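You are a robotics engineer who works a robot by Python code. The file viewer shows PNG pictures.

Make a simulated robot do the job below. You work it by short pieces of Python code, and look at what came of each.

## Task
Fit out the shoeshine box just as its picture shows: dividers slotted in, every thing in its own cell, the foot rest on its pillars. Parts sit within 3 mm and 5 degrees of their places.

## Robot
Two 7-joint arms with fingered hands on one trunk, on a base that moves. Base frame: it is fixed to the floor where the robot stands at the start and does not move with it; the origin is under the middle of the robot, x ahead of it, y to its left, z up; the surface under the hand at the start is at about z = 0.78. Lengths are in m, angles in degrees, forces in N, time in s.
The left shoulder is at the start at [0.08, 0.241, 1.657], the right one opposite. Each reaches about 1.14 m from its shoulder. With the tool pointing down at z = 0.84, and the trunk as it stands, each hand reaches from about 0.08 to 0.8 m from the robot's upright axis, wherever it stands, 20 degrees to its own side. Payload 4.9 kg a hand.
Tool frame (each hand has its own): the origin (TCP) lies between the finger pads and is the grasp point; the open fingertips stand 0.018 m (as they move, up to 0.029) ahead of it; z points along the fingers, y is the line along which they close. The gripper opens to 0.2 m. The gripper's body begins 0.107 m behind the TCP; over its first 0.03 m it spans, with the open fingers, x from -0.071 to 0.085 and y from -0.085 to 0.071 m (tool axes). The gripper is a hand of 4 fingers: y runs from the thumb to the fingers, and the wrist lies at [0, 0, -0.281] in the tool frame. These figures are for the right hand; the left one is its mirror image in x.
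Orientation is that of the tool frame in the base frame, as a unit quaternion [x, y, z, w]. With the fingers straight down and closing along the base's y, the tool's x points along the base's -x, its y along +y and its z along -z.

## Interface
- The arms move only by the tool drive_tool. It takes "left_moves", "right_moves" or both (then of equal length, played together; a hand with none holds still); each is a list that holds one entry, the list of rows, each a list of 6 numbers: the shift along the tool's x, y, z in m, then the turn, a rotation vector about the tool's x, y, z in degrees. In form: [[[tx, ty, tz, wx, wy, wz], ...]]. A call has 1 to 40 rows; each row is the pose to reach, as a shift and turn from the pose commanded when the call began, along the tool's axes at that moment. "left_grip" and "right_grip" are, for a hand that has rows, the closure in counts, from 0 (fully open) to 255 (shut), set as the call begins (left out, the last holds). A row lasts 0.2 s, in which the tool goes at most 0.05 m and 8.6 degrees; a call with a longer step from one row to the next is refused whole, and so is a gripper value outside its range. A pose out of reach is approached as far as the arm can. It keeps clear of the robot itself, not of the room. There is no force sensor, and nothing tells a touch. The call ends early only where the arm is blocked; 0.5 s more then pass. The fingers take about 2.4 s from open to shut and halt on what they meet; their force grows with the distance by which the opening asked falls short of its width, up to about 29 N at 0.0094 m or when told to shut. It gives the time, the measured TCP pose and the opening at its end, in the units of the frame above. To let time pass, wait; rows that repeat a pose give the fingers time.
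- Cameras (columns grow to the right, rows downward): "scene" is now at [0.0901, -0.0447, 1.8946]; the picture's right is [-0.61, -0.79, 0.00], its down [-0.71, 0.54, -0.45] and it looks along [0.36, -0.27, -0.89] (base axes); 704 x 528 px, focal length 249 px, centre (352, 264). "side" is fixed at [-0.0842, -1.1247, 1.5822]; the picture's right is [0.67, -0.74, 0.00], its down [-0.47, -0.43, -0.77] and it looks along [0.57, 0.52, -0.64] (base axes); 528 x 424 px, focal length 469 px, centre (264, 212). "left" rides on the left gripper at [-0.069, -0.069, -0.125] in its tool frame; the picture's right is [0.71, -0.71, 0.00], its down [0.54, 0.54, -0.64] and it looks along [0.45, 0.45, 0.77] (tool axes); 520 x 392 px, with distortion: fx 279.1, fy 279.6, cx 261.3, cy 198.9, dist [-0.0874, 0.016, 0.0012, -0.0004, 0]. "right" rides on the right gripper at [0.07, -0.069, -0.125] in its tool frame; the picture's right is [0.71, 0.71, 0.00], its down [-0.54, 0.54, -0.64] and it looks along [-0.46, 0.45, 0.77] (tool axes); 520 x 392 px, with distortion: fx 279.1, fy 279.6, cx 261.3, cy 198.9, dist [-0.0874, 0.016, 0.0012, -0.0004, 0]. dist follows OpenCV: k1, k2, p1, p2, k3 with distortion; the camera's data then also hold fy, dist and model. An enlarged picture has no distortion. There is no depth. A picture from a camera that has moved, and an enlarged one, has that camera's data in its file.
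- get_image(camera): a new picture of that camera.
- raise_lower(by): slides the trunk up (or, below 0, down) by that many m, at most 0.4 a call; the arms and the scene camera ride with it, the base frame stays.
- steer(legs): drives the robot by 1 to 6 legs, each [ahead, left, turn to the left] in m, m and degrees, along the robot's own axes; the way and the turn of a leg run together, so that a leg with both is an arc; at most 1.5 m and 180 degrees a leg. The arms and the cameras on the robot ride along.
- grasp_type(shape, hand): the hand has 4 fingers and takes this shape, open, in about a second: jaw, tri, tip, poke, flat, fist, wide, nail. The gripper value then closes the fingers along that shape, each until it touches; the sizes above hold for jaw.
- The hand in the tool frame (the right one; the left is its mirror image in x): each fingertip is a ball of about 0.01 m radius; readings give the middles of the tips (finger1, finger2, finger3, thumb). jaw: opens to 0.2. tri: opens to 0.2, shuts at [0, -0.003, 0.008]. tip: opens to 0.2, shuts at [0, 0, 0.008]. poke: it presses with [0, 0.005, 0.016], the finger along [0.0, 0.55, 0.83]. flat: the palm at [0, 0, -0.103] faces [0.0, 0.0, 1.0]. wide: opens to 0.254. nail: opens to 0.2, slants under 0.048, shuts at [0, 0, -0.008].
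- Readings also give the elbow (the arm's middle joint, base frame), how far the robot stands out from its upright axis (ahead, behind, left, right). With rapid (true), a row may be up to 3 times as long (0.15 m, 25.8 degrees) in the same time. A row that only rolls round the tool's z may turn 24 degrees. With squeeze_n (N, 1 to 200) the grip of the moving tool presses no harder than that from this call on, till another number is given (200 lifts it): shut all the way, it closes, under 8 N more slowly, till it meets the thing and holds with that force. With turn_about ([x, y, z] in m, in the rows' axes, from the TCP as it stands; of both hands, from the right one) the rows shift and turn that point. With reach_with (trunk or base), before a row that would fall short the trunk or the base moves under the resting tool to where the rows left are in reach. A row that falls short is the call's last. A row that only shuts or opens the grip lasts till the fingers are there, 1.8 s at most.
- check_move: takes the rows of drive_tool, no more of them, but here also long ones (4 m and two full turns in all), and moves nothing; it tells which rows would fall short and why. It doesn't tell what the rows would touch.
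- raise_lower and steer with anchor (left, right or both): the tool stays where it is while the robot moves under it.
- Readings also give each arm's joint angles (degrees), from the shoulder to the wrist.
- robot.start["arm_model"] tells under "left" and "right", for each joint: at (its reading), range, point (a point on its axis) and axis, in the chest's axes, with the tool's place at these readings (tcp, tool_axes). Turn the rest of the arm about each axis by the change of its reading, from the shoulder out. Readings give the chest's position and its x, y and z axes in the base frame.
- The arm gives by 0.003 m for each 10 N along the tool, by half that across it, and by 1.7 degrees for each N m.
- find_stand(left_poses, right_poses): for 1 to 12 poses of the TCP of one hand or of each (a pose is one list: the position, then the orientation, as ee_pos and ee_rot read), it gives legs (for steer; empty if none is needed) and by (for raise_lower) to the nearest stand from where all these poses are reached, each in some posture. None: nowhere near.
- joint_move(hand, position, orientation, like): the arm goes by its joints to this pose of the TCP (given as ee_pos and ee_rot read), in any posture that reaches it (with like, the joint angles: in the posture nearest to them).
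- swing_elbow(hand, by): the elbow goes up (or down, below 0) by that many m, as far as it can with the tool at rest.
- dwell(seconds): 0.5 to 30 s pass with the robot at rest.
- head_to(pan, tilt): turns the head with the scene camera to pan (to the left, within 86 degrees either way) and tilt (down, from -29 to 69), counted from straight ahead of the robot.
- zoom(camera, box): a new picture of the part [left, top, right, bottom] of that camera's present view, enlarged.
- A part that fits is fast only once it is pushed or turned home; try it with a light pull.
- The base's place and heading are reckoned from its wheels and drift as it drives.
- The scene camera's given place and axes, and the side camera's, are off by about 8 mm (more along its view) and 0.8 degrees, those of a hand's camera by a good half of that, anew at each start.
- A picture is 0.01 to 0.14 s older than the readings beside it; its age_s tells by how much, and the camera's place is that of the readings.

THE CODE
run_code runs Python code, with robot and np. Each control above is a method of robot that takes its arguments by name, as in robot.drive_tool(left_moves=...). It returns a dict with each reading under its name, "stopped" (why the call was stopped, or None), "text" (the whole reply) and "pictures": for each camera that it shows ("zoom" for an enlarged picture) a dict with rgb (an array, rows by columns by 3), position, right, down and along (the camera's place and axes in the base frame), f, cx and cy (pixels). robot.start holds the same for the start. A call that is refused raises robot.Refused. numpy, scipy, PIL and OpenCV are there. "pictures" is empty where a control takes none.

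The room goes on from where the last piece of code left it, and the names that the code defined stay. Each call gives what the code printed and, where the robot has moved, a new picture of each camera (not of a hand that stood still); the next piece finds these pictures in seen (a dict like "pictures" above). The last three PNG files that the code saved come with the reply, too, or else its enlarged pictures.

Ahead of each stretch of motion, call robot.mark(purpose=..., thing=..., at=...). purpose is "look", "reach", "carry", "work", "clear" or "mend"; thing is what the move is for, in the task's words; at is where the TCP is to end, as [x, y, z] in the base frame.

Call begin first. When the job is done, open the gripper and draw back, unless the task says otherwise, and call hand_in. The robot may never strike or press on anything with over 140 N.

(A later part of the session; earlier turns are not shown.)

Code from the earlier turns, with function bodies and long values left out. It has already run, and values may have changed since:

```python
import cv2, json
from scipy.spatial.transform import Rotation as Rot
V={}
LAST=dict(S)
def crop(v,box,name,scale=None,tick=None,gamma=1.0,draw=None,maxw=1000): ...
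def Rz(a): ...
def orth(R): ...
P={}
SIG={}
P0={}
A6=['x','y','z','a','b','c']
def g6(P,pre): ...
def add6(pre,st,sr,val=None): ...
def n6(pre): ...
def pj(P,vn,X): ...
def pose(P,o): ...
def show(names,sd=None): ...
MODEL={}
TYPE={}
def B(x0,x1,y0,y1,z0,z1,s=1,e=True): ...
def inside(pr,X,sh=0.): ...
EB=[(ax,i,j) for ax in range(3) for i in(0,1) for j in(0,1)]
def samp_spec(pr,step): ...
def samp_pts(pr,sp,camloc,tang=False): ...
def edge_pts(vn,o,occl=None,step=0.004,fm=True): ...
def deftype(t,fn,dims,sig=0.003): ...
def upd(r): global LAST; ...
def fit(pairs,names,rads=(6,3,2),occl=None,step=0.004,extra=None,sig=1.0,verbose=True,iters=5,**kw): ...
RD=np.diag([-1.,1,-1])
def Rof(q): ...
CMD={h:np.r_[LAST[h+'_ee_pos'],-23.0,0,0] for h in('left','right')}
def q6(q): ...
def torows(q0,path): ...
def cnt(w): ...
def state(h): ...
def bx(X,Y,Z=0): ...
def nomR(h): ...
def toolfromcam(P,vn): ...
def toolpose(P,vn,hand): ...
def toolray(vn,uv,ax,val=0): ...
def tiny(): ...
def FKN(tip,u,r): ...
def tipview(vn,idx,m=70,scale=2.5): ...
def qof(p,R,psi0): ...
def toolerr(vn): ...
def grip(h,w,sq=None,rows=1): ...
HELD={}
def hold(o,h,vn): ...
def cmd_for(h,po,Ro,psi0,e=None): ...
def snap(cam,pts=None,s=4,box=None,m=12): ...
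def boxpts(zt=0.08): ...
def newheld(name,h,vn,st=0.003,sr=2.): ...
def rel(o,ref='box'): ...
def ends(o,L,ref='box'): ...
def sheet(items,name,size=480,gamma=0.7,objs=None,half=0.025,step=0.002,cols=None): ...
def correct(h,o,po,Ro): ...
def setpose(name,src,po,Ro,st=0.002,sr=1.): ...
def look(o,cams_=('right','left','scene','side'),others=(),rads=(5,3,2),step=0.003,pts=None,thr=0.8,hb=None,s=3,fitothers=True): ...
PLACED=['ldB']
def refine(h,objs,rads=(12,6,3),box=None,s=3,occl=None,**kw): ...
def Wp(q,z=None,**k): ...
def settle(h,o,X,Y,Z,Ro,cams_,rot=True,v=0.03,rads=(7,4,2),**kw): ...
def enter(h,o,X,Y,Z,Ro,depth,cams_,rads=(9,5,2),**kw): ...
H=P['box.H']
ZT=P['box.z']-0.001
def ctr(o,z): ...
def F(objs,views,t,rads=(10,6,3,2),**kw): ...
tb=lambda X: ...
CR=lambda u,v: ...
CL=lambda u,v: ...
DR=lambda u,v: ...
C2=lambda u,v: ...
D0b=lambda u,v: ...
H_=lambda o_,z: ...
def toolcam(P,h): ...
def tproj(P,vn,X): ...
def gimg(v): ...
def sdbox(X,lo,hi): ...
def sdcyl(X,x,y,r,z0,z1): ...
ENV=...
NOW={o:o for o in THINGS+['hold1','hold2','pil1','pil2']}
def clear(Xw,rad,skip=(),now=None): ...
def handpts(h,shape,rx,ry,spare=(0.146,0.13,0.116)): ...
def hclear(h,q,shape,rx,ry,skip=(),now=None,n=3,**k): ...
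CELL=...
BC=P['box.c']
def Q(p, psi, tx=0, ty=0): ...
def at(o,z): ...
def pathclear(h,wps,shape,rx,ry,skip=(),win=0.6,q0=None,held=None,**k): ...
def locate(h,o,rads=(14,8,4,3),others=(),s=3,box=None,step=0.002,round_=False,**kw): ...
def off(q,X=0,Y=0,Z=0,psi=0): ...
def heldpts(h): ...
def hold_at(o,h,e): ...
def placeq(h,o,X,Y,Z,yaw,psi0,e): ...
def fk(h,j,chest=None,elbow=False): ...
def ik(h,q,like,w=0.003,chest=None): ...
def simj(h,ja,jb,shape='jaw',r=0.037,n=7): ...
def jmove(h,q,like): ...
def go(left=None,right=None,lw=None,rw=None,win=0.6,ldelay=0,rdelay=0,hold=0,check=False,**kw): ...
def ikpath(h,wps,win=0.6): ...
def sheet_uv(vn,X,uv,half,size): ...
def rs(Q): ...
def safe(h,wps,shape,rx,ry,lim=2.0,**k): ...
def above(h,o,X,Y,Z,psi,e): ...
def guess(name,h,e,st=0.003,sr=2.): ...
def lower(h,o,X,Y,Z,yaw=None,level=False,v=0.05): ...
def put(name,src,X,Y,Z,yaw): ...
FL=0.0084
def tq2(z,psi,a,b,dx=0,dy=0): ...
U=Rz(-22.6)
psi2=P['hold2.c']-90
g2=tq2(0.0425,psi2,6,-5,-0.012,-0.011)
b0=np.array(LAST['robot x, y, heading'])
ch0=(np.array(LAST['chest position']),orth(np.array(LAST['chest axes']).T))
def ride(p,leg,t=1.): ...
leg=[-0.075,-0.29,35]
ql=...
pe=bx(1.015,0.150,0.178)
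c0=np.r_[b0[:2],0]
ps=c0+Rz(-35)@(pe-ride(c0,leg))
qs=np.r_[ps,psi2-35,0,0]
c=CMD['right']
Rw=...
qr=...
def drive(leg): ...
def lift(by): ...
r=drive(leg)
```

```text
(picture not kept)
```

```python
vc=snap('scene',box=[280,200,500,340],s=5)
for k,sg in zip(A6,(0.004,0.004,0.001,0.1,0.1,0.5)): SIG['v_%s.%s'%(vc,k)]=sg
fit([(vc,o) for o in('box','pil1','pil2','white','ldB','ldF','sdL','sdR')],n6('v_'+vc),rads=(10,5,3),occl=list(NOW.values()),verbose=False); print('scene corr',g6(P,'v_'+vc)*[1000,1000,1000,1,1,1])
vn,eR=locate('right','hold2',box=[250,230,400,350],s=5,rads=(16,8,4,2))
p2=at('hold2',0); g2=tq2(0.0425,P['hold2.c']-90,6,-5,-0.012,-0.011); eR[4:]=0; eR[3]=0; eR[:3]=[-0.002,0.001,0.002]
pre=off(g2,14,-14,32)
Rw=[(off(g2,40,-70,58)-eR,0.15),(pre-eR,0.08)]
safe('right',Rw,'jaw',0.054,0.054); ikpath('right',Rw)
r=go(right=Rw)
vn,eR=locate('right','hold2',box=[60,0,460,330],s=3,rads=(16,8,4,2)); print(rel('hold2'))
def dr(im,T):
    for a,b in [([0.9055,0.291,0],[0.9055,0.478,0]),([0.9055,0.478,0],[1.2,0.483,0]),([0.9055,0.291,0],[0.9055,0.291,0.156]),([0.9055,0.478,0],[0.9055,0.478,0.156])]:
        for q in T(pj(P,vn,[bx(*x) for x in np.linspace(a,b,40)])): cv2.circle(im,(int(q[0]),int(q[1])),1,(255,0,255),-1)
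    for q in T(edge_pts(vn,'hold2',None,0.002)[2]): cv2.circle(im,(int(q[0]),int(q[1])),1,(0,255,0),-1)
crop(vn,[0,0,2000,2000],'a.png',gamma=0.6,draw=dr,maxw=900)
```

```text
scene corr [-3.0726 -0.709   0.6253 -0.0762  0.0048 -0.1296]
R93/hold2:44,0.06
R93 moved [ 1.7  2.8  0.  -0.   0.   0.1] tool err [-4.07  0.45  2.93 -0.05 -0.15  0.26]
right rows 13 [(16.3, 'panel', 12), (17.2, 'bin', 9), (17.4, 'wall', 12), (18.4, 'hold2', 12)]
ik right err 0.0 min [  58.   17.   20.   45.   -7. -109.  -83.] max [ 59.  44.  22.  92.  -6. -91. -74.]
right t 194.0 cmd [  0.6044  -1.0607   0.8615 -76.4344   7.0054  -3.4532] err mm [-2.4  0.9  0.6] deg [-0.    0.3  -0.27] w 0.0872 j [58.2, 42.7, 19.9, 47.3, -7.0, -92.6, -73.5]
R94/hold2:251,0.24
R94 moved [ 3.7  1.4 -0.2 -0.   0.  -0.1] tool err [-3.89 -0.53  0.68 -0.2  -0.03  0.3 ]
(array([954.451 , 405.6092,  -1.7213]), array([127.3417,   0.0008,   0.0088]))
at 194 s; pictures: scene, right, side, a.png
```

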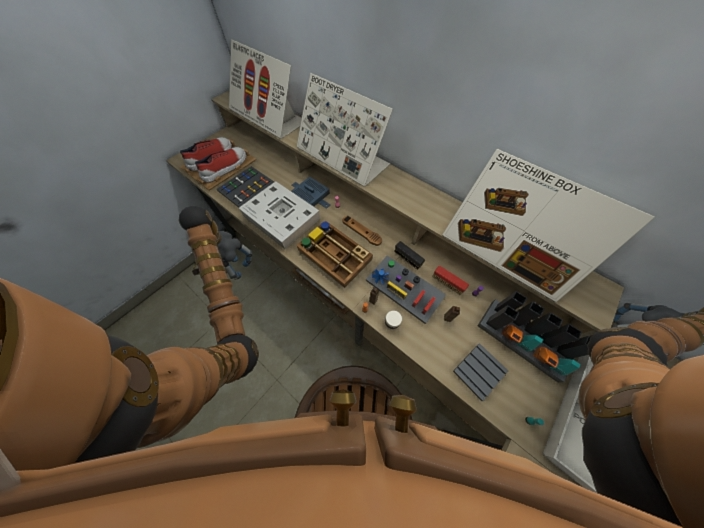

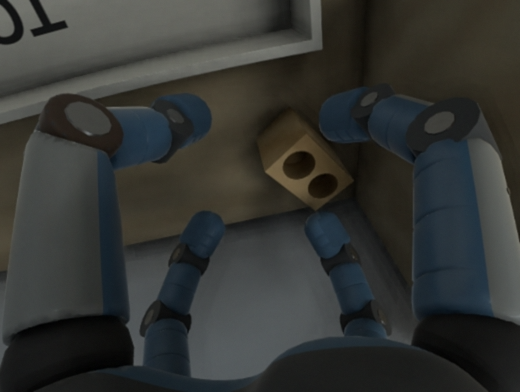

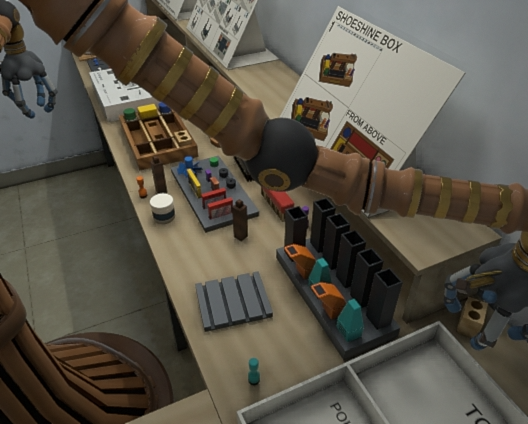

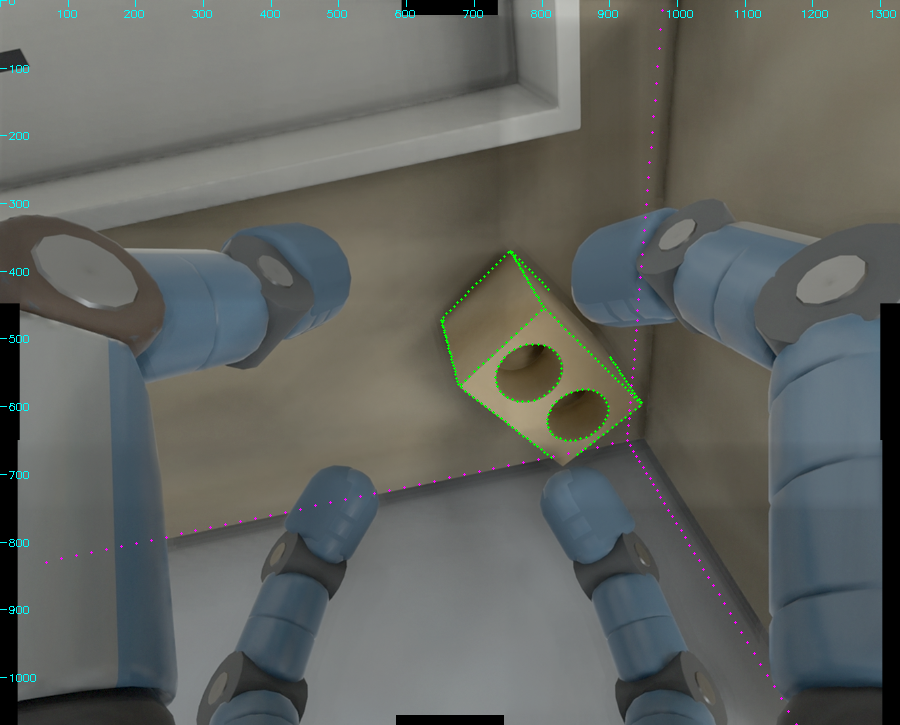

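```python
ENV['panel']=(893,908,270,480,0,156); ENV['shelf']=(-1100,908,254,480,155,169); ENV['wall']=(-1500,2000,459,600,0,1500)
p2=np.r_[P['hold2.x'],P['hold2.y'],P['hold2.z']]; g2=tq2(0.0425,P['hold2.c']-90,6,-5,-0.011,-0.011); eR[4:]=0; eR[2]=0.0012
Rw=[(off(g2,3,-3,22),0.05),(g2,0.04)]
safe('right',Rw,'jaw',0.0535,0.0535,q0=CMD['right']+eR,lim=1.5)
r=go(right=[(q-eR,v) for q,v in Rw],win=0.4)
vn,e2=locate('right','hold2',box=[110,40,410,280],s=3,rads=(10,5,2))
p,R=toolfromcam(P,vn); print('tips',((p+np.array(LAST['right_fingertips'])@R.T)-g6(P,'hold2')[:3])@Rz(P['hold2.c'])*1000)
tiny()
```

```text
right rows 9 [(2.7, 'hold2', 6), (3.8, 'wall', 8), (5.2, 'panel', 8), (19.5, 'bin', 0)]
right t 196.8 cmd [  0.6294  -1.0504   0.8298 -76.3436   6.9985  -3.4671] err mm [-3.1  1.7 -0.1] deg [-0.16  0.29 -0.14] w 0.0872 j [57.9, 45.2, 19.4, 38.1, -7.2, -85.8, -71.4]
R95/hold2:265,0.24
R95 moved [ 1.  -1.1  0.1  0.  -0.  -0. ] tool err [-4.26 -0.67  1.12 -0.25 -0.06  0.25]
tips [[-12.2149  42.9064  47.9926]
 [ 41.6876 -10.2816  46.9809]
 [-12.2279 -61.8156  36.9667]
 [-65.5732  -8.8554  37.2945]]
at 197 s; pictures: scene, right, side, z.png
```

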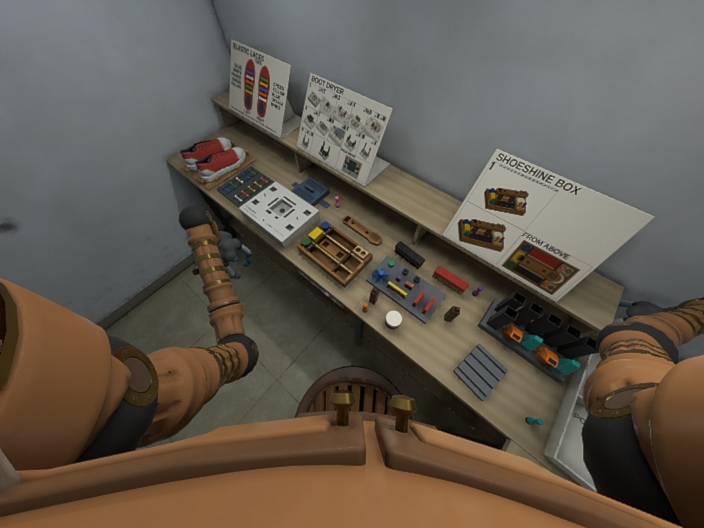

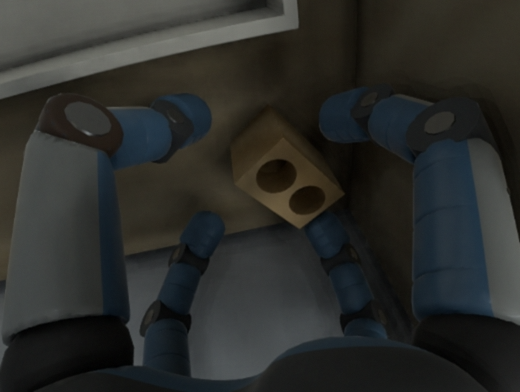

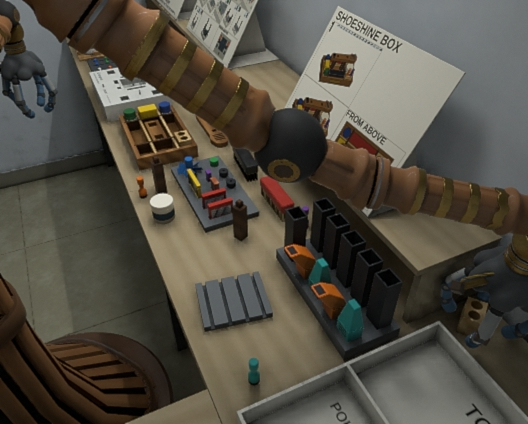

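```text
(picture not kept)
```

```python
r=go(right=[(off(CMD['right'],0,0,-1.2),0.01)],win=0.1,rw=0,squeeze_n=12,hold=1)
grip('right',0,12)
vn=snap('right',box=[110,40,410,280],s=3); old=g6(P,'hold2').copy()
for k,sg in zip(A6,(0.003,0.003,0.001,3,3,3)): P0['hold2.'+k]=P['hold2.'+k]; SIG['hold2.'+k]=sg
fit([(vn,'hold2')],n6('v_'+vn)+n6('hold2'),rads=(14,8,4,2),step=0.002); print((g6(P,'hold2')-old)*[1000,1000,1000,1,1,1])
hold('hold2','right',vn); NOW.pop('hold2'); print(HELD['right'][1]*1000)
c=CMD['right']; e=toolerr(vn); e[3:]=0
qe=np.r_[bx(1.015,0.150,0.125),c[3],c[4],c[5]]
Rw=[(off(c,2,-2,15),0.06),(off(c,25,-20,55),0.1),(off(c,48,-80,75),0.15),(qe,0.2)]
safe('right',[(q+e,v) for q,v in Rw],'jaw',0.05,0.05,held=heldpts('right'),skip=['table'],q0=c+e); ikpath('right',Rw)
robot.mark(purpose='carry',thing='second holder block',at=[float(v) for v in bx(0.0982,-0.0582,0.062)])
r=go(right=Rw); print(LAST['right_fingertips'])
tiny()
```

```text
right t 199.1 cmd [  0.6294  -1.0504   0.8286 -76.3436   6.9985  -3.4671] err mm [-2.7  0.1  0.8] deg [-0.09  0.38 -0.13] w 0.0501 j [58.0, 45.4, 19.4, 37.5, -7.2, -85.5, -71.4]
grip t 199.8 0.0484 [[0.0353, -0.0001, 0.008], [-0.0003, 0.0371, 0.0081], [-0.0169, -0.0001, 0.0075], [0.0001, -0.0351, 0.0077]]
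R96/hold2:75,0.17
[-0.4847 -0.6605  0.4764  0.7882 -1.2334 -2.4324]
[ 5.1364  7.5215 50.1021]
right rows 14 [(5.1, 'wall', 0), (6.9, 'panel', 0), (13.6, 'bin', 5), (23.0, 'shelf', 3)]
ik right err 0.3 min [  48.   20.   19.   36.  -10. -115.  -93.] max [ 61.  46.  43.  94.  -2. -85. -71.]
right t 203.9 cmd [  0.3759  -0.9885   0.9073 -76.3436   6.9985  -3.4671] err mm [-2.   0.2  2.6] deg [-0.09  0.39 -0.29] w 0.0487 j [44.0, 22.2, 48.7, 94.6, -12.9, -115.2, -95.3]
[[0.0346, -0.0007, 0.0069], [-0.0006, 0.037, 0.007], [-0.0169, -0.0001, 0.0075], [-0.0004, -0.0348, 0.0066]]
at 204 s; pictures: scene, right, side, z.png
```

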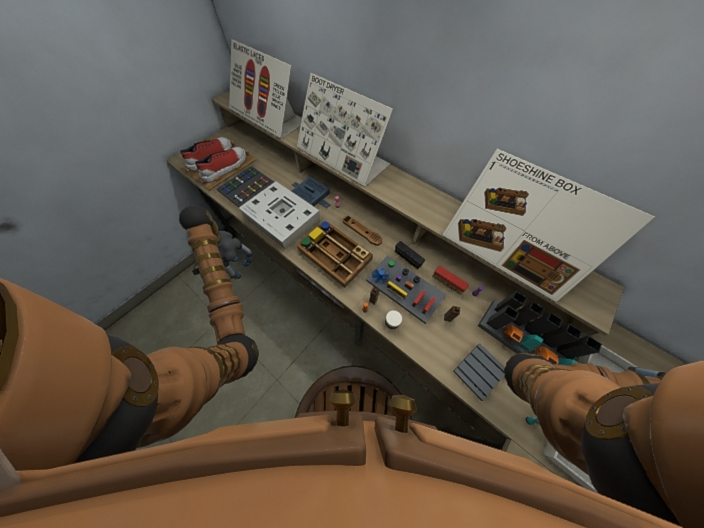

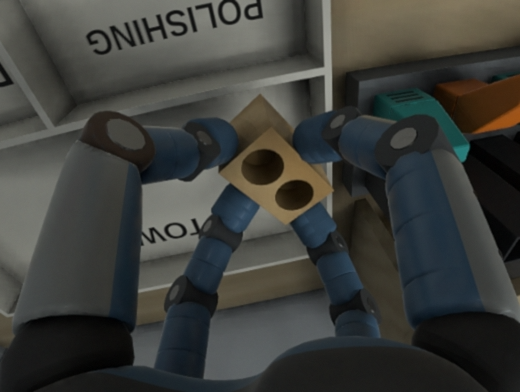

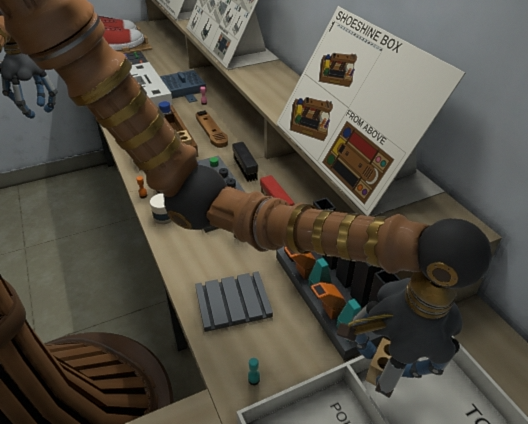

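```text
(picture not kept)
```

```python
lift(0.10)
b1=np.array(LAST['robot x, y, heading']); goal=np.array([0.1155,0.005,-23.0]); dth=goal[2]-b1[2]
d=Rz(-b1[2]-dth/2)@np.r_[goal[:2]-b1[:2],0]/np.sinc(np.radians(dth)/2/np.pi); legb=[d[0],d[1],dth]; print(legb)
r=drive(legb)
ENV['panel']=(899,914,270,480,0,156); ENV['shelf']=(-1100,914,254,480,155,169)
vc=snap('scene',box=[270,240,470,340],s=5)
for k,sg in zip(A6,(0.004,0.004,0.001,0.1,0.1,0.5)): SIG['v_%s.%s'%(vc,k)]=sg
fit([(vc,o) for o in('box','pil1','pil2','white','ldB','ldF','sdL','sdR')],n6('v_'+vc),rads=(10,5,3),occl=list(NOW.values()),verbose=False); print('scene corr',g6(P,'v_'+vc)*[1000,1000,1000,1,1,1], 'before',g6(P,'v_C90')*[1000,1000,1000,1,1,1])
print(tb(CMD['right'][:3]),tb(CMD['left'][:3]))
tiny()
```

```text
left t 205.7 cmd [   0.4342    0.3402    0.972  -139.2       0.        0.    ] err mm [ 4.6 -1.4  2. ] deg [ 0.   0.  -0.3] w 0.0525 j [35.2, 11.5, -6.0, 96.4, 1.5, -107.7, -91.1]
right t 205.7 cmd [  0.3759  -0.9885   1.0073 -76.3436   6.9985  -3.4671] err mm [-2.5  0.2  1.2] deg [-0.09  0.39 -0.29] w 0.0487 j [43.4, 22.4, 49.7, 94.4, -13.4, -114.9, -95.8]
[np.float64(0.07441722971684414), np.float64(0.293604559703887), np.float64(-35.8)]
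left t 208.3 cmd [   0.798     0.2763    0.972  -173.5       0.        0.    ] err mm [ 7.2 -2.1  1.2] deg [-0.11 -0.01 -0.31] w 0.0525 j [35.2, 11.5, -6.0, 96.4, 1.5, -107.7, -91.1]
right t 208.3 cmd [   0.0012   -0.7884    1.0073 -110.6436    3.8277   -6.808 ] err mm [3.4 2.7 3.2] deg [-0.05  0.35 -0.09] w 0.0485 j [43.3, 22.4, 49.6, 94.5, -13.4, -115.0, -95.7]
[  0.106    0.0023 -21.5   ] ['trunk travel left (down, up): [-0.615, 0.225]']
scene corr [ 1.2923  1.3103  0.3204  0.0044  0.0401 -0.1796] before [-0.0546 -0.2695 -0.7148  0.021  -0.0203  0.0366]
[ 983.9 -273.7  225. ] [-312.4   23.7  190. ]
at 208 s; pictures: scene, right, left, side, z.png
```

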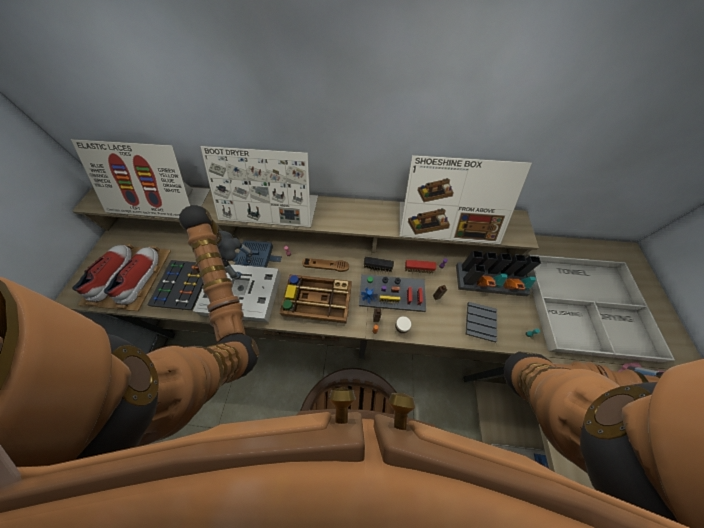

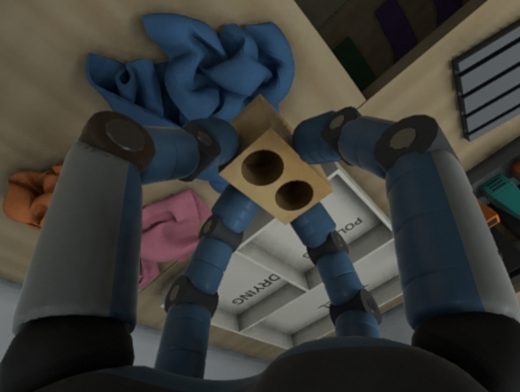

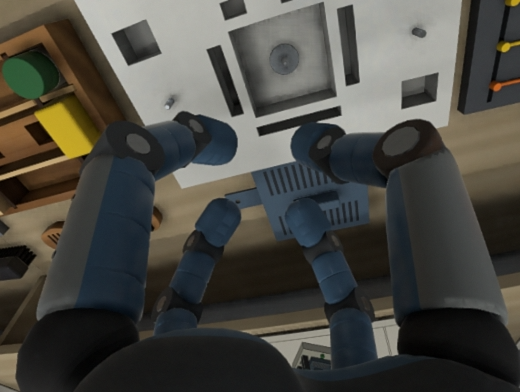

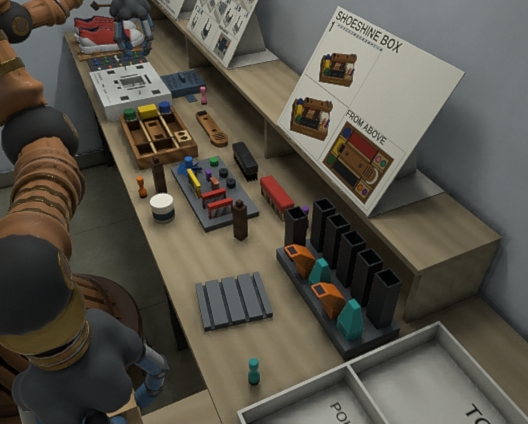

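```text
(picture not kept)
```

```python
add6('st2',0.004,0.01); SIG['st2.z']=0.0002; SIG['st2.c']=0.5
_snap=snap
def snap(cam,*a,**k):
    vn=_snap(cam,*a,**k); V[vn]['st']=2; return vn
V[vc]['st']=2; add6('v_'+vc,0.0006,0.05)
vl=snap('left',box=[0,0,200,250],s=3)
fit([(vc,o) for o in('box','pil1','pil2','white','ldB','ldF','sdL','sdR')]+[(vl,'box'),(vl,'greenP'),(vl,'ldF')],n6('v_'+vc)+n6('v_'+vl)+n6('st2'),rads=(10,5,3),occl=list(NOW.values())); show(n6('st2'))
CMD['left'][:3]+=[0.0071,-0.0026,0.0006]; CMD['right'][:3]+=[0.0028,0.0031,0.0010]; CMD['left'][3]-=0.25; CMD['right'][3]-=0.2
s2=g6(P,'st2')
for h in CMD: CMD[h][:3]=Rz(s2[5])@CMD[h][:3]+s2[:3]; CMD[h][3]+=s2[5]
fit([(vc,'holdB')],n6('holdB'),rads=(6,4,2),occl=PLACED+['box'],step=0.002); print('holdB',rel('holdB'))
vn=snap('right',box=[110,40,410,280],s=3); o,t,Rr=HELD['right']; p,R=toolfromcam(P,vn); setpose('holdh','hold2',p+R@t,R@Rr,0.003,3)
fit([(vn,'holdh')],n6('holdh'),rads=(14,8,4,2),step=0.002); hold('holdh','right',vn); print(HELD['right'][1]*1000, Rot.from_matrix(HELD['right'][2]@Rz(90)@RD).as_rotvec(degrees=True),Rot.from_matrix(Rr@Rz(90)@RD).as_rotvec(degrees=True))
eb=np.array([-0.002,0.0002,0.001,0,0,0]); c=CMD['right']
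tq=placeq('right','holdh',*CELL['hold2'],H+0.007,BC+180,-24,eb); print(tq)
Rw=[(np.r_[bx(0.85,-0.13,0.185),-100,c[4]/2,c[5]/2],0.22),(np.r_[bx(0.55,-0.03,0.178),-70,tq[4]/2,tq[5]/2],0.22),(np.r_[bx(0.27,0.0,0.178),-38,tq[4],tq[5]],0.22),(off(tq,15,5,50),0.2),(off(tq,0,0,20),0.12),(tq,0.06)]
safe('right',Rw,'jaw',0.035,0.037,held=heldpts('right'),skip=['table']); ikpath('right',Rw)
tiny()
```

```text
C97/box:835,0.18 C97/pil1:137,0.13 C97/pil2:136,0.24 C97/white:91,1.57 C97/ldB:201,0.34 C97/ldF:209,0.39 C97/sdL:148,0.20 C97/sdR:131,0.22 L98/box:344,0.27 L98/greenP:46,0.99 L98/ldF:78,0.23
st2.x=1.63 st2.y=2.10 st2.z=0.12 st2.a=0.00 st2.b=-0.00 st2.c=-0.20
C97/holdB:227,0.20
holdB (array([97.9123, 59.625 ,  9.4888]), array([0.0739, 0.436 , 0.1314]))
R99/holdh:79,0.28
[ 5.1175  6.8362 49.7003] [   7.3252    4.8937 -177.4567] [   8.6678    4.9695 -177.4074]
[  0.5638  -0.0785   0.8783 -21.5624   4.7373   3.1389]
right rows 29 [(5.9, 'sdR', 28), (6.1, 'box', 28), (6.2, 'ldF', 28), (15.9, 'pil1', 20)]
ik right err 0.0 min [ -29.   -6.  -10.   90.  -11. -114.  -93.] max [ 39.  20.  50. 114.   7. -97. -50.]
at 208 s; pictures: z.png
```

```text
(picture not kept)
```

```python
r=go(right=Rw)
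guess('holdh','right',eb)
vs=look('holdh',cams_=('right','scene','side'),others=PLACED,rads=(14,8,4,2),step=0.002,hb=[60,0,460,280]); e=toolerr(vs[0]); print(e*1000)
p,R=toolfromcam(P,vs[0]); print('tips z',tb(p+np.array(LAST['right_fingertips'])@R.T))
X0=bx(*CELL['hold2'],0.06); sheet([(v,X0) for v in vs],'b.png',objs=['box','holdh'],half=0.06,size=380)
```

```text
right t 215.2 cmd [  0.5638  -0.0785   0.8783 -21.5624   4.7373   3.1389] err mm [-3.6 -1.4 -1.1] deg [ 0.15  0.48 -0.01] w 0.0494 j [-29.3, 5.9, -10.4, 90.0, 6.8, -97.5, -49.6]
R100/box:282,0.23 R100/ldB:131,0.19 R100/ldF:69,0.32 R100/sdL:30,0.28 R100/sdR:2,0.87 R100/yellowP:8,0.32 R100/holdB:44,0.80 R100/holdh:70,0.21 C101/box:1033,0.19 C101/ldB:178,0.37 C101/ldF:233,0.47 C101/sdL:249,0.19 C101/sdR:22,0.41 C101/greenP:112,0.27 C101/blueP:105,0.21 C101/yellowP:143,0.68 C101/holdh:87,0.72 D102/box:819,0.28 D102/ldB:191,0.20 D102/ldF:42,0.49 D102/sdL:70,0.33 D102/sdR:119,0.21 D102/greenP:3,0.60 D102/blueP:33,0.47 D102/yellowP:4,1.00 D102/holdB:194,0.66 D102/holdh:111,0.61
holdh (array([ 96.0104, -59.1354,  45.0887]), array([-179.8218,   -1.5577,   -0.4812])) sd [np.float64(0.15), np.float64(0.28), np.float64(0.2), np.float64(0.31), np.float64(0.17), np.float64(0.18)]
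[  -3.3568   -2.2589   -2.5362 -116.5008   89.4736  484.8793]
tips z [[111.8 -83.3  89.6]
 [ 72.4 -51.5  88.3]
 [109.6 -31.5  84.4]
 [144.6 -47.9  85.2]]
at 215 s; pictures: scene, right, side, b.png
```

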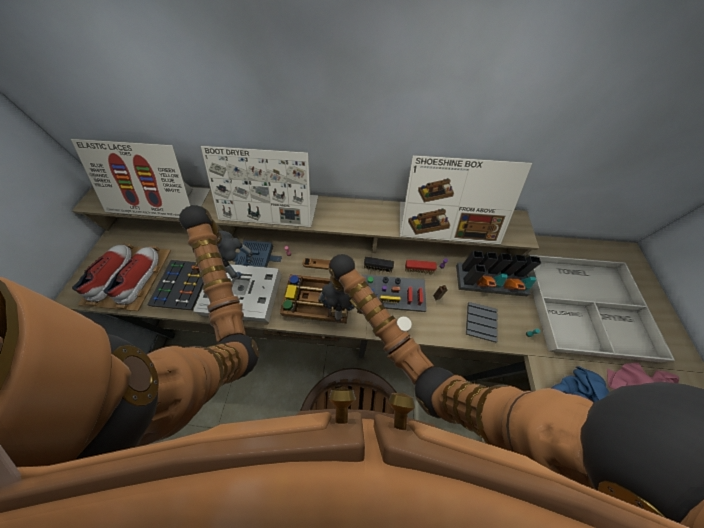

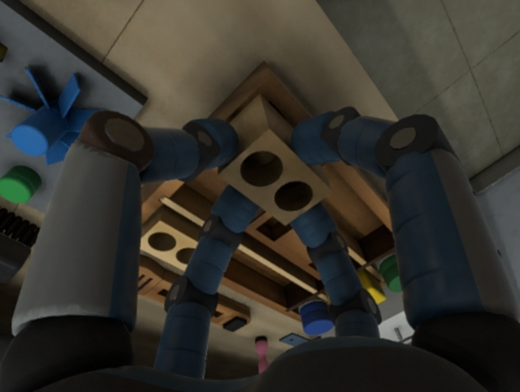

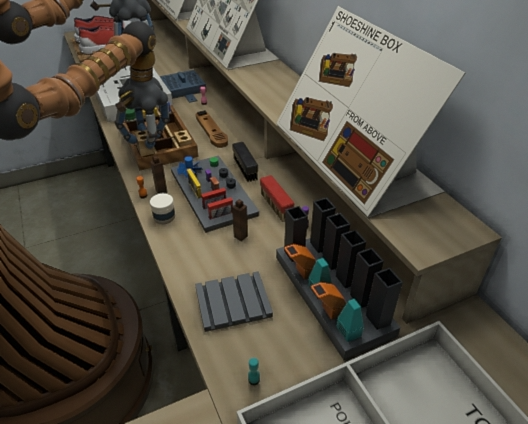

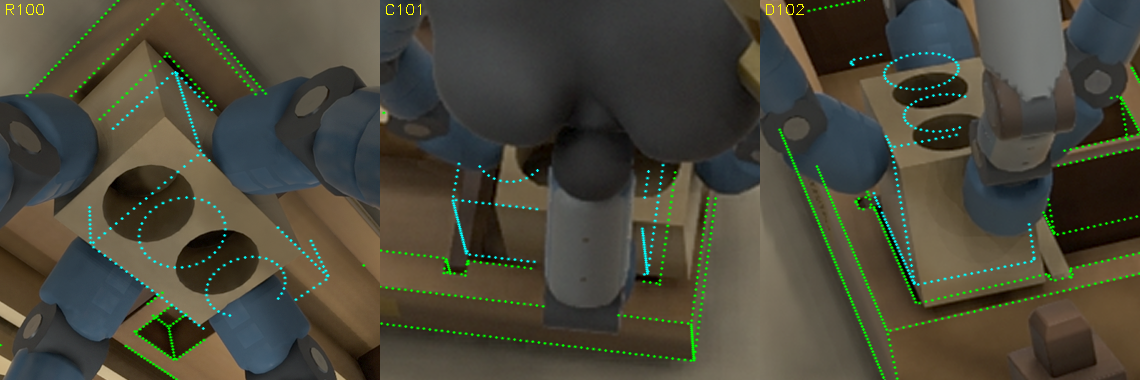

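```python
setpose('holdh','hold2',bx(0.1085,-0.058,0.046),Rz(BC+180),0.004,2)
sd=fit([(v,ob) for v in vs for ob in('box','holdh')],sum([n6('v_'+v) for v in vs],[])+n6('holdh'),rads=(16,10,6,3,2),occl=look.occ,step=0.002,thr=0.8); print(rel('holdh'))
sheet([(v,X0) for v in vs],'b.png',objs=['box','holdh'],half=0.06,size=380)
```

```text
R100/box:282,0.20 R100/holdh:198,0.33 C101/box:1024,0.17 C101/holdh:125,0.14 D102/box:807,0.25 D102/holdh:176,0.23
(array([109.3794, -59.0076,  45.0509]), array([-180.0066,   -1.3408,   -0.8576]))
at 215 s; pictures: b.png
```

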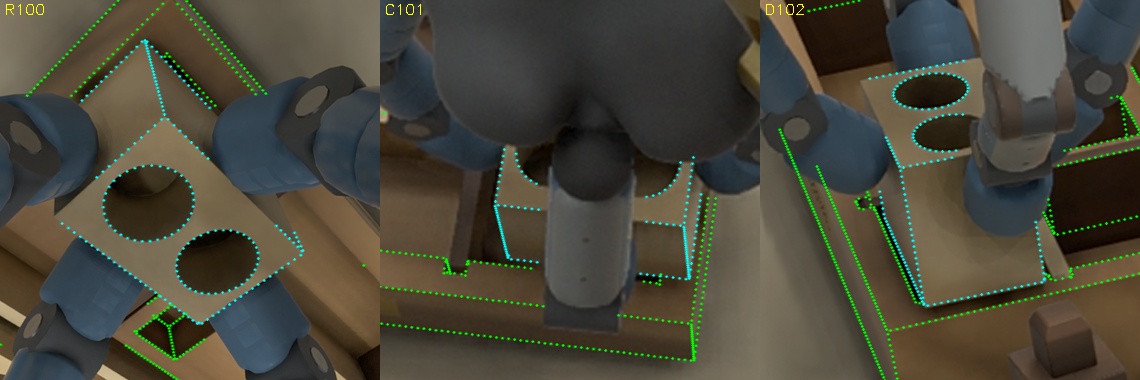

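```python
t2=correct('right','holdh',bx(0.0983,-0.0581,0.0130),Rz(BC+180)); t1=t2.copy(); t1[2]+=0.0325
r=go(right=[(t1,0.03,8),(off(t2,0,0,27),0.02),(off(t2,0,0,5),0.05),(t2,0.02)],win=0.3)
setpose('holdh','hold2',bx(0.0983,-0.0581,0.0135),Rz(BC+180),0.003,2)
vs=look('holdh',cams_=('right','side'),others=PLACED,rads=(10,6,3,2),step=0.002,hb=[60,0,460,280],fitothers=False)
if rel('holdh')[0][2]<16:
    grip('right',0.078); put('holdF','hold2',0.0983,-0.0581,FL,BC)
    vs=look('holdF',cams_=('right','side'),others=PLACED[:-1],rads=(10,6,3,2),step=0.002,hb=[60,0,460,280],fitothers=False)
    fit([(v,'holdB') for v in vs]+[(vc,'holdB')],n6('holdB'),rads=(5,3,2),occl=PLACED+['box'],step=0.002); print(rel('holdB'))
X0=bx(*CELL['hold2'],0.04); sheet([(v,X0) for v in vs],'b.png',objs=['box','holdF' if 'holdF' in NOW else 'holdh'],half=0.06,size=380)
```

```text
right t 217.2 cmd [  0.5677  -0.0689   0.8466 -21.4835   4.9851   1.5656] err mm [-3.2  0.3 -0.8] deg [-0.21  0.2   0.27] w 0.0491 j [-30.0, 6.1, -11.2, 85.6, 6.4, -91.5, -49.2]
R103/box:292,0.32 R103/holdh:161,0.34 D104/box:729,0.21 D104/holdh:103,0.19
holdh (array([ 96.9908, -57.5196,  14.3724]), array([-179.9729,    0.527 ,   -0.2359])) sd [np.float64(0.19), np.float64(0.14), np.float64(0.13), np.float64(0.13), np.float64(0.17), np.float64(0.08)]
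grip t 218.8 0.0783 [[0.0479, -0.0003, 0.0081], [-0.0001, 0.049, 0.0076], [-0.048, 0.0, 0.0076], [-0.0002, -0.0489, 0.0075]]
R105/box:425,0.33 R105/holdF:206,0.26 D106/box:754,0.21 D106/holdF:140,0.18
holdF (array([ 95.4108, -57.0381,   8.5189]), array([-0.1206,  0.1473,  0.0057])) sd [np.float64(0.14), np.float64(0.11), np.float64(0.1), np.float64(0.1), np.float64(0.13), np.float64(0.06)]
R105/holdB:26,0.24 D106/holdB:196,0.19 C97/holdB:227,0.19
(array([97.8064, 59.9985,  8.5745]), array([-0.1358,  0.3642,  0.0456]))
at 219 s; pictures: scene, right, side, b.png
```

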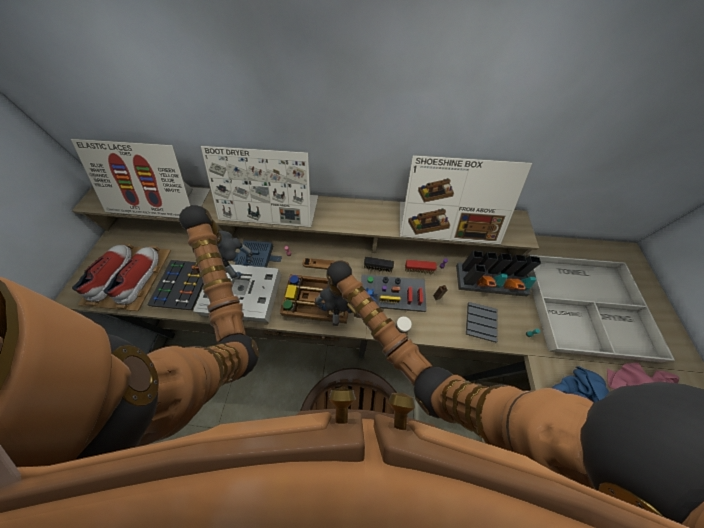

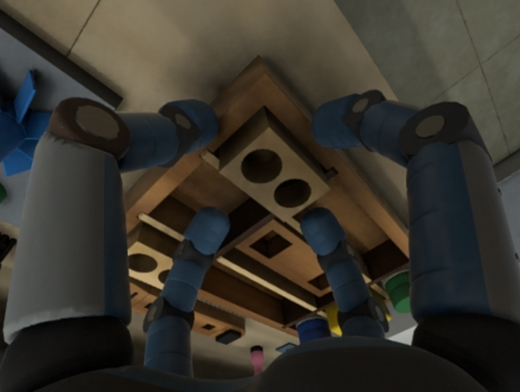

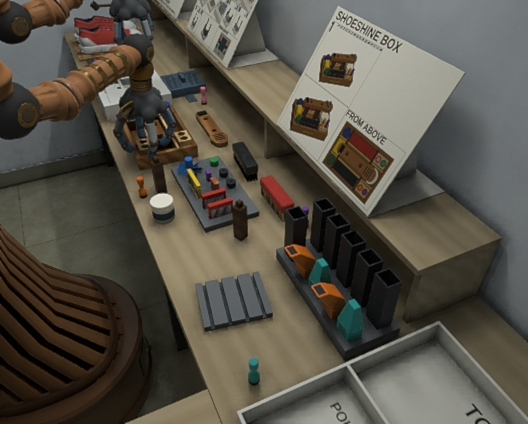

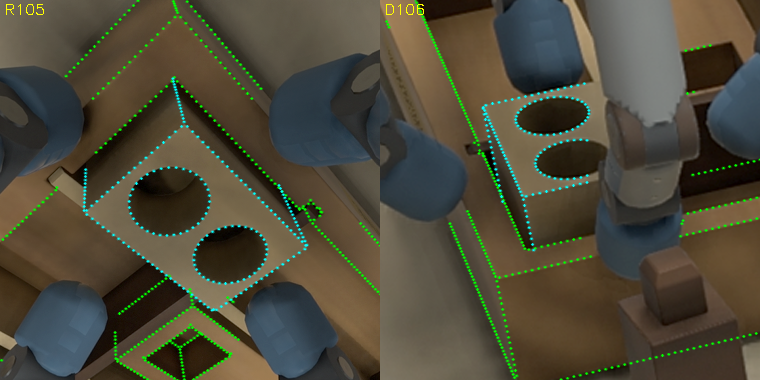

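```python
e=toolerr(vs[0]); print(e*1000); e[4:]=0
tip2=np.array(LAST['right_fingertips'][1])
qn=Q(bx(0.0980-0.029-0.0100+tip2[1],-0.0575,0.0612),BC+90)
print(hclear('right',qn,'jaw',0.049,0.049,['holdF']), tb(toolfromcam(P,vs[0])[0]), tb(qn[:3]))
robot.mark(purpose='work',thing='second holder block',at=[float(v) for v in qn[:3]])
r=go(right=[(off(qn,-5,0,0)-e,0.02,10),(qn-e,0.008)],win=0.3)
vs=look('holdF',cams_=('right','side'),others=PLACED[:-1],rads=(14,8,4,2),step=0.002,hb=[60,0,460,280],fitothers=False)
sheet([(v,X0) for v in vs],'b.png',objs=['box','holdF'],half=0.06,size=380)
```

```text
[  -2.6434   -0.9128   -2.4004  140.2471 -139.5406  308.0717]
[(np.float64(1.7), 'sdR'), (np.float64(9.1), 'box'), (np.float64(14.0), 'ldF')] [ 98.4 -49.1  62.1] [108.  -57.5  61.2]
right t 220.7 cmd [  0.5561  -0.0743   0.8457 -24.0302   0.       0.    ] err mm [-3.1 -0.2 -2.4] deg [0.07 0.34 0.02] w 0.0782 j [-31.2, 4.4, -12.5, 87.5, 1.0, -91.9, -44.0]
R107/box:462,0.30 R107/holdF:197,0.26 D108/box:925,0.21 D108/holdF:92,0.12
holdF (array([ 98.0266, -56.8937,   8.6327]), array([0.1575, 0.2208, 0.0048])) sd [np.float64(0.16), np.float64(0.12), np.float64(0.12), np.float64(0.12), np.float64(0.14), np.float64(0.08)]
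at 221 s; pictures: scene, right, side, b.png
```

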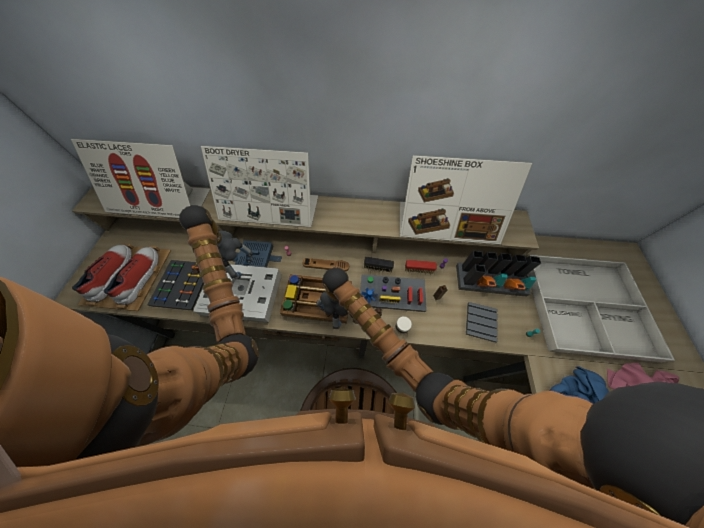

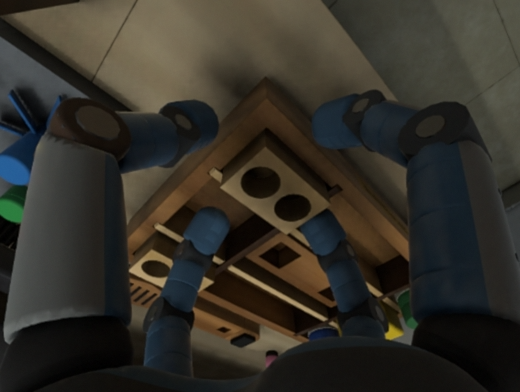

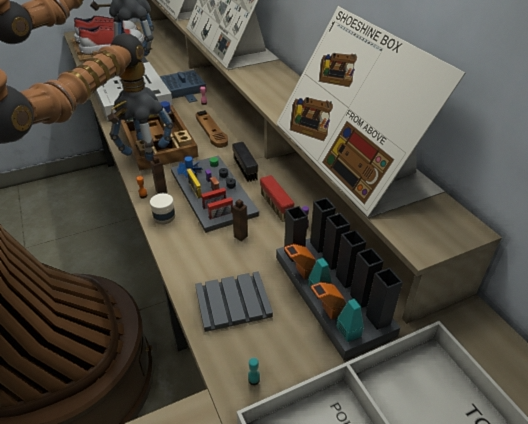

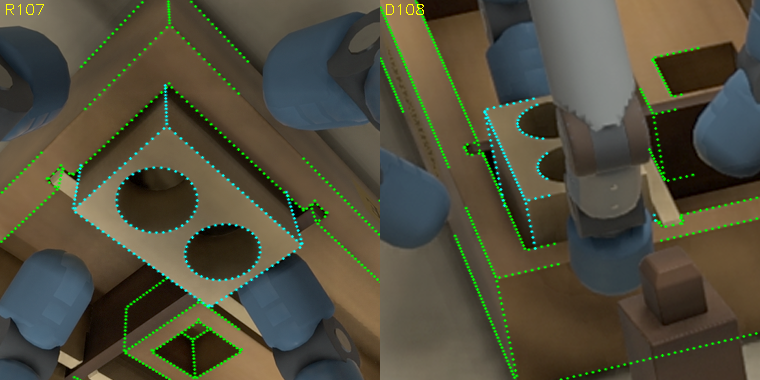

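```python
def RB(x0,x1,y0,y1,z0,z1,r,e=True): return ('r',np.array([x0,y0,z0]),np.array([x1,y1,z1]),1,r)
_inside,_spec,_pts=inside,samp_spec,samp_pts
def inside(pr,X,sh=0.):
    m=_inside([p for p in pr if p[0]!='r'],X,sh)
    for k,a,b,s,r in pr:
        if k=='r': m=m|(sdbox(X,a+r,b-r)<r-sh)
    return m
def samp_spec(pr,step):
    sp=_spec([p if p[0]!='r' else ('b',p[1],p[2],1,False) for p in pr],step); sp=[tuple(s) for s in sp]
    for n,(k,a,b,s,r) in enumerate(pr):
        if k!='r': continue
        for ax,i,j in EB:
            m=max(2,int((b[ax]-a[ax]-2*r)/step)); o=[q for q in range(3) if q!=ax]
            for t in (np.arange(m)+0.5)/m:
                w=np.zeros(3); w[ax]=t; w[o[0]]=i; w[o[1]]=j; sp.append((n,2,ax,*w))
    return np.array(sp)
def samp_pts(pr,sp,camloc,tang=False):
    isr=np.array([p[0]=='r' for p in pr])[sp[:,0].astype(int)]
    if not isr.any(): return _pts(pr,sp,camloc,tang)
    X=np.zeros((len(sp),3)); T=np.zeros((len(sp),3))
    if (~isr).any(): X[~isr],T[~isr]=_pts(pr,sp[~isr],camloc,True)
    for n in np.unique(sp[isr,0]).astype(int):
        k,a,b,s,r=pr[n]; m=sp[:,0]==n; q=sp[m]; t=np.eye(3)[q[:,2].astype(int)]; c=a+r+(b-a-2*r)*q[:,3:6]
        out=(q[:,3:6]*2-1)*(1-t); nn=np.cross(t,camloc-c); nn/=np.linalg.norm(nn,axis=1,keepdims=True); nn*=np.sign((nn*out).sum(1))[:,None]
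        ok=(nn*out>=-1e-9).all(1); X[m]=c+r*nn; T[m]=t
        if tang: X[np.where(m)[0][~ok]]=c[~ok]      # no silhouette there: put it inside, so it is dropped
    return (X,T) if tang else X
_clear=clear
def prims(P,o):
    t=TYPE[o]; return MODEL[t](lambda k:P[t+'.'+k])
import inspect
src=inspect.getsource(_clear) if False else None
def clear(Xw,rad,skip=(),now=None):
    now=NOW if now is None else now
    rr={k:o for k,o in now.items() if any(p[0]=='r' for p in prims(P,o))}
    out=_clear(Xw,rad,skip,{k:o for k,o in now.items() if k not in rr})
    for k,o in rr.items():
        if k in skip: continue
        p,R=pose(P,o); Xl=(Xw-p)@R; out[k]=min((sdbox(Xl,a,b)-rad).min() for kk,a,b,s,e in prims(P,o))
    return out
def heldpts(h):
    o,t,Rr=HELD[h]; X=[]
    for k,a,b,s,e in prims(P,o):
        if s<0: continue
        if k!='c': X+=[[x,y,z] for x in np.linspace(a[0],b[0],9) for y in np.linspace(a[1],b[1],3) for z in np.linspace(a[2],b[2],3)]
        else: X+=[[a[0]+a[2]*np.cos(w),a[1]+a[2]*np.sin(w),z] for w in np.arange(0,6.28,0.524) for z in b]
    X=t+np.array(X)@Rr.T; return X,np.zeros(len(X))
deftype('brush',lambda g:[RB(-g('L')/2,g('L')/2,-g('W')/2,g('W')/2,g('z0'),g('h'),g('r')),B(-0.066,0.066,-0.015,0.015,0,g('z0')+0.002,1,False)],dict(L=138,W=36,z0=20,h=52,r=5),0.002)
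deftype('sponge',lambda g:[RB(-g('L')/2,g('L')/2,-g('W')/2,g('W')/2,0,g('h'),g('r'))],dict(L=58,W=38,h=57,r=3),0.002)
for o in('red','black'): P[o+'.z']=P0[o+'.z']=ZT; SIG[o+'.z']=0.0003
OCC=['red','black','purple']
F(['red','black'],dict(red=['R0','C0','C2','D0','R63'],black=['R0','L1','C0','C2','D0']),'brush',rads=(6,4,3))
sheet([('L1',at('black',0.03)),('R63',at('red',0.03)),('D0',at('red',0.03))],'b.png',objs=['black','red'],half=0.075,size=400,gamma=0.6)
```

```text
R0/red:168,0.15 C0/red:168,0.09 C2/red:168,0.09 D0/red:163,0.13 R63/red:60,0.76 R0/black:165,0.25 L1/black:93,0.31 C0/black:168,0.13 C2/black:168,0.07 D0/black:168,0.11
red.x=659.89(0.09) red.y=-493.35(0.06) red.z=781.29(0.22) red.c=-112.75(0.05) black.x=728.11(0.06) black.y=-312.47(0.07) black.z=780.96(0.22) black.c=-117.79(0.04) brush.L=136.31(0.13) brush.W=37.09(0.08) brush.z0=23.01(0.29) brush.h=51.66(0.27) brush.r=5.12(0.30)
at 221 s; pictures: b.png
```

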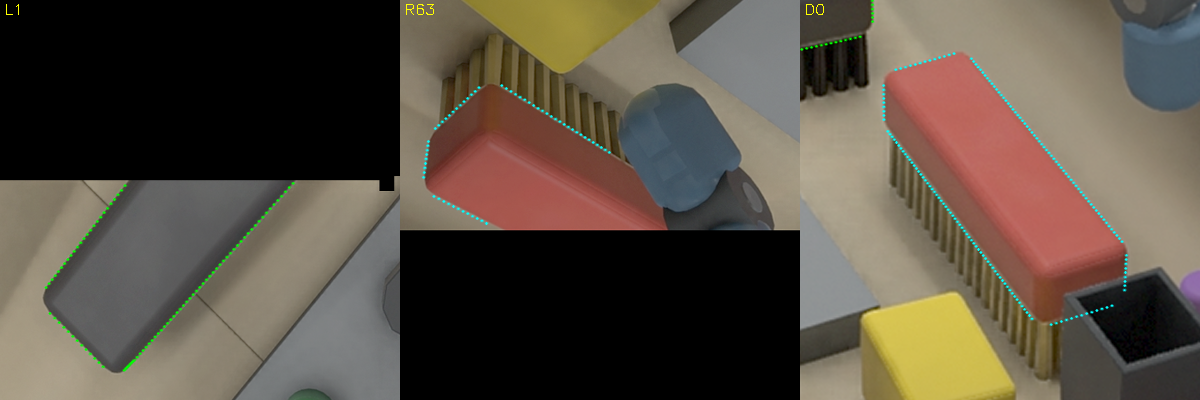

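```python
def gbrush(o,tilt):
    q=Q(at(o,0.0437),P[o+'.c']+45,tilt); q[:3]-=Rof(q)@[0,0,0.008]; return q
gk=gbrush('black',2.5); print(gk,hclear('right',gk,'jaw',0.047,0.047,['black']))
c=CMD['right']; eR=np.array([-0.003,-0.001,-0.002,0,0,0])
Rw=[(off(c,-6,0,8)+eR,0.04),(off(c,-4,0,40)+eR,0.1),(off(c,20,40,75,-8)+eR,0.2),(off(gk,-25,-45,75,5),0.22),(off(gk,0,-14,48),0.12),(off(gk,0,0,24),0.07)]
safe('right',Rw,'jaw',0.047,0.047,q0=c+eR,skip=['holdF','sdR']); ikpath('right',Rw)
robot.mark(purpose='reach',thing='black brush',at=[float(v) for v in gk[:3]])
r=go(right=[(q-eR,v) for q,v in Rw],rw=0.074)
def locate2(h,o,others=(),cams_=('side','scene'),rads=(14,8,4,2),box=None,free=6,pts=None):
    vn=snap(h,box=box or [60,0,460,290],s=3); vs=[vn]+[snap(c,pts if pts is not None else [at(o,0)+d for d in([.07,.07,0],[-.07,-.07,0],[.07,-.07,.06],[-.07,.07,.06])],6,m=5) for c in cams_]
    for k,sg in zip(A6,(0.002,0.002,0.0005,0.01,0.01,2.)): P0[o+'.'+k]=P[o+'.'+k]; SIG[o+'.'+k]=sg
    old=g6(P,o).copy()
    for k in 'xyz': SIG['v_%s.%s'%(vn,k)]=0.0015
    fit([(v,x) for v in vs for x in [o]+list(others)],sum([n6('v_'+v) for v in vs],[])+n6(o)[:free],rads=rads,occl=list(NOW.values())+['box'],step=0.002)
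    e=toolerr(vn); print(vn,'moved',((g6(P,o)-old)*[1000,1000,1000,1,1,1]).round(1),'tool err',(e*[1000,1000,1000,1,1,1]).round(2)); e[4:]=0; locate2.vs=vs; return vn,e
vn,eR=locate2('right','black',cams_=('side',))
sheet([(v,at('black',0.03)) for v in locate2.vs],'b.png',objs=['black'],half=0.085,size=450,gamma=0.55)
```

```text
[  0.7278  -0.3123   0.8328 -72.786   -1.0125  -2.2858] [(np.float64(9.7), 'shelf'), (np.float64(14.7), 'supp1'), (np.float64(17.8), 'small')]
right rows 16 [(4.3, 'shelf', 15), (8.5, 'box', 0), (10.7, 'black', 15), (13.8, 'ldF', 0)]
ik right err 0.0 min [ -31.    5.  -12.   64.   -1. -100.  -44.] max [-17.  23.   2.  93.   1. -84. -23.]
right t 224.1 cmd [  0.7308  -0.3113   0.8588 -72.786   -1.0125  -2.2858] err mm [-2.3 -1.1 -1.6] deg [-0.13  0.56  0.34] w 0.0748 j [-19.3, 23.1, 4.4, 64.0, -2.6, -85.0, -23.8]
R109/black:88,0.09 D110/black:123,0.07
R109 moved [ 0.8  1.  -0.2 -0.   0.   0.1] tool err [-3.22 -1.68 -1.2   0.2  -0.07  0.55]
at 224 s; pictures: scene, right, side, b.png
```

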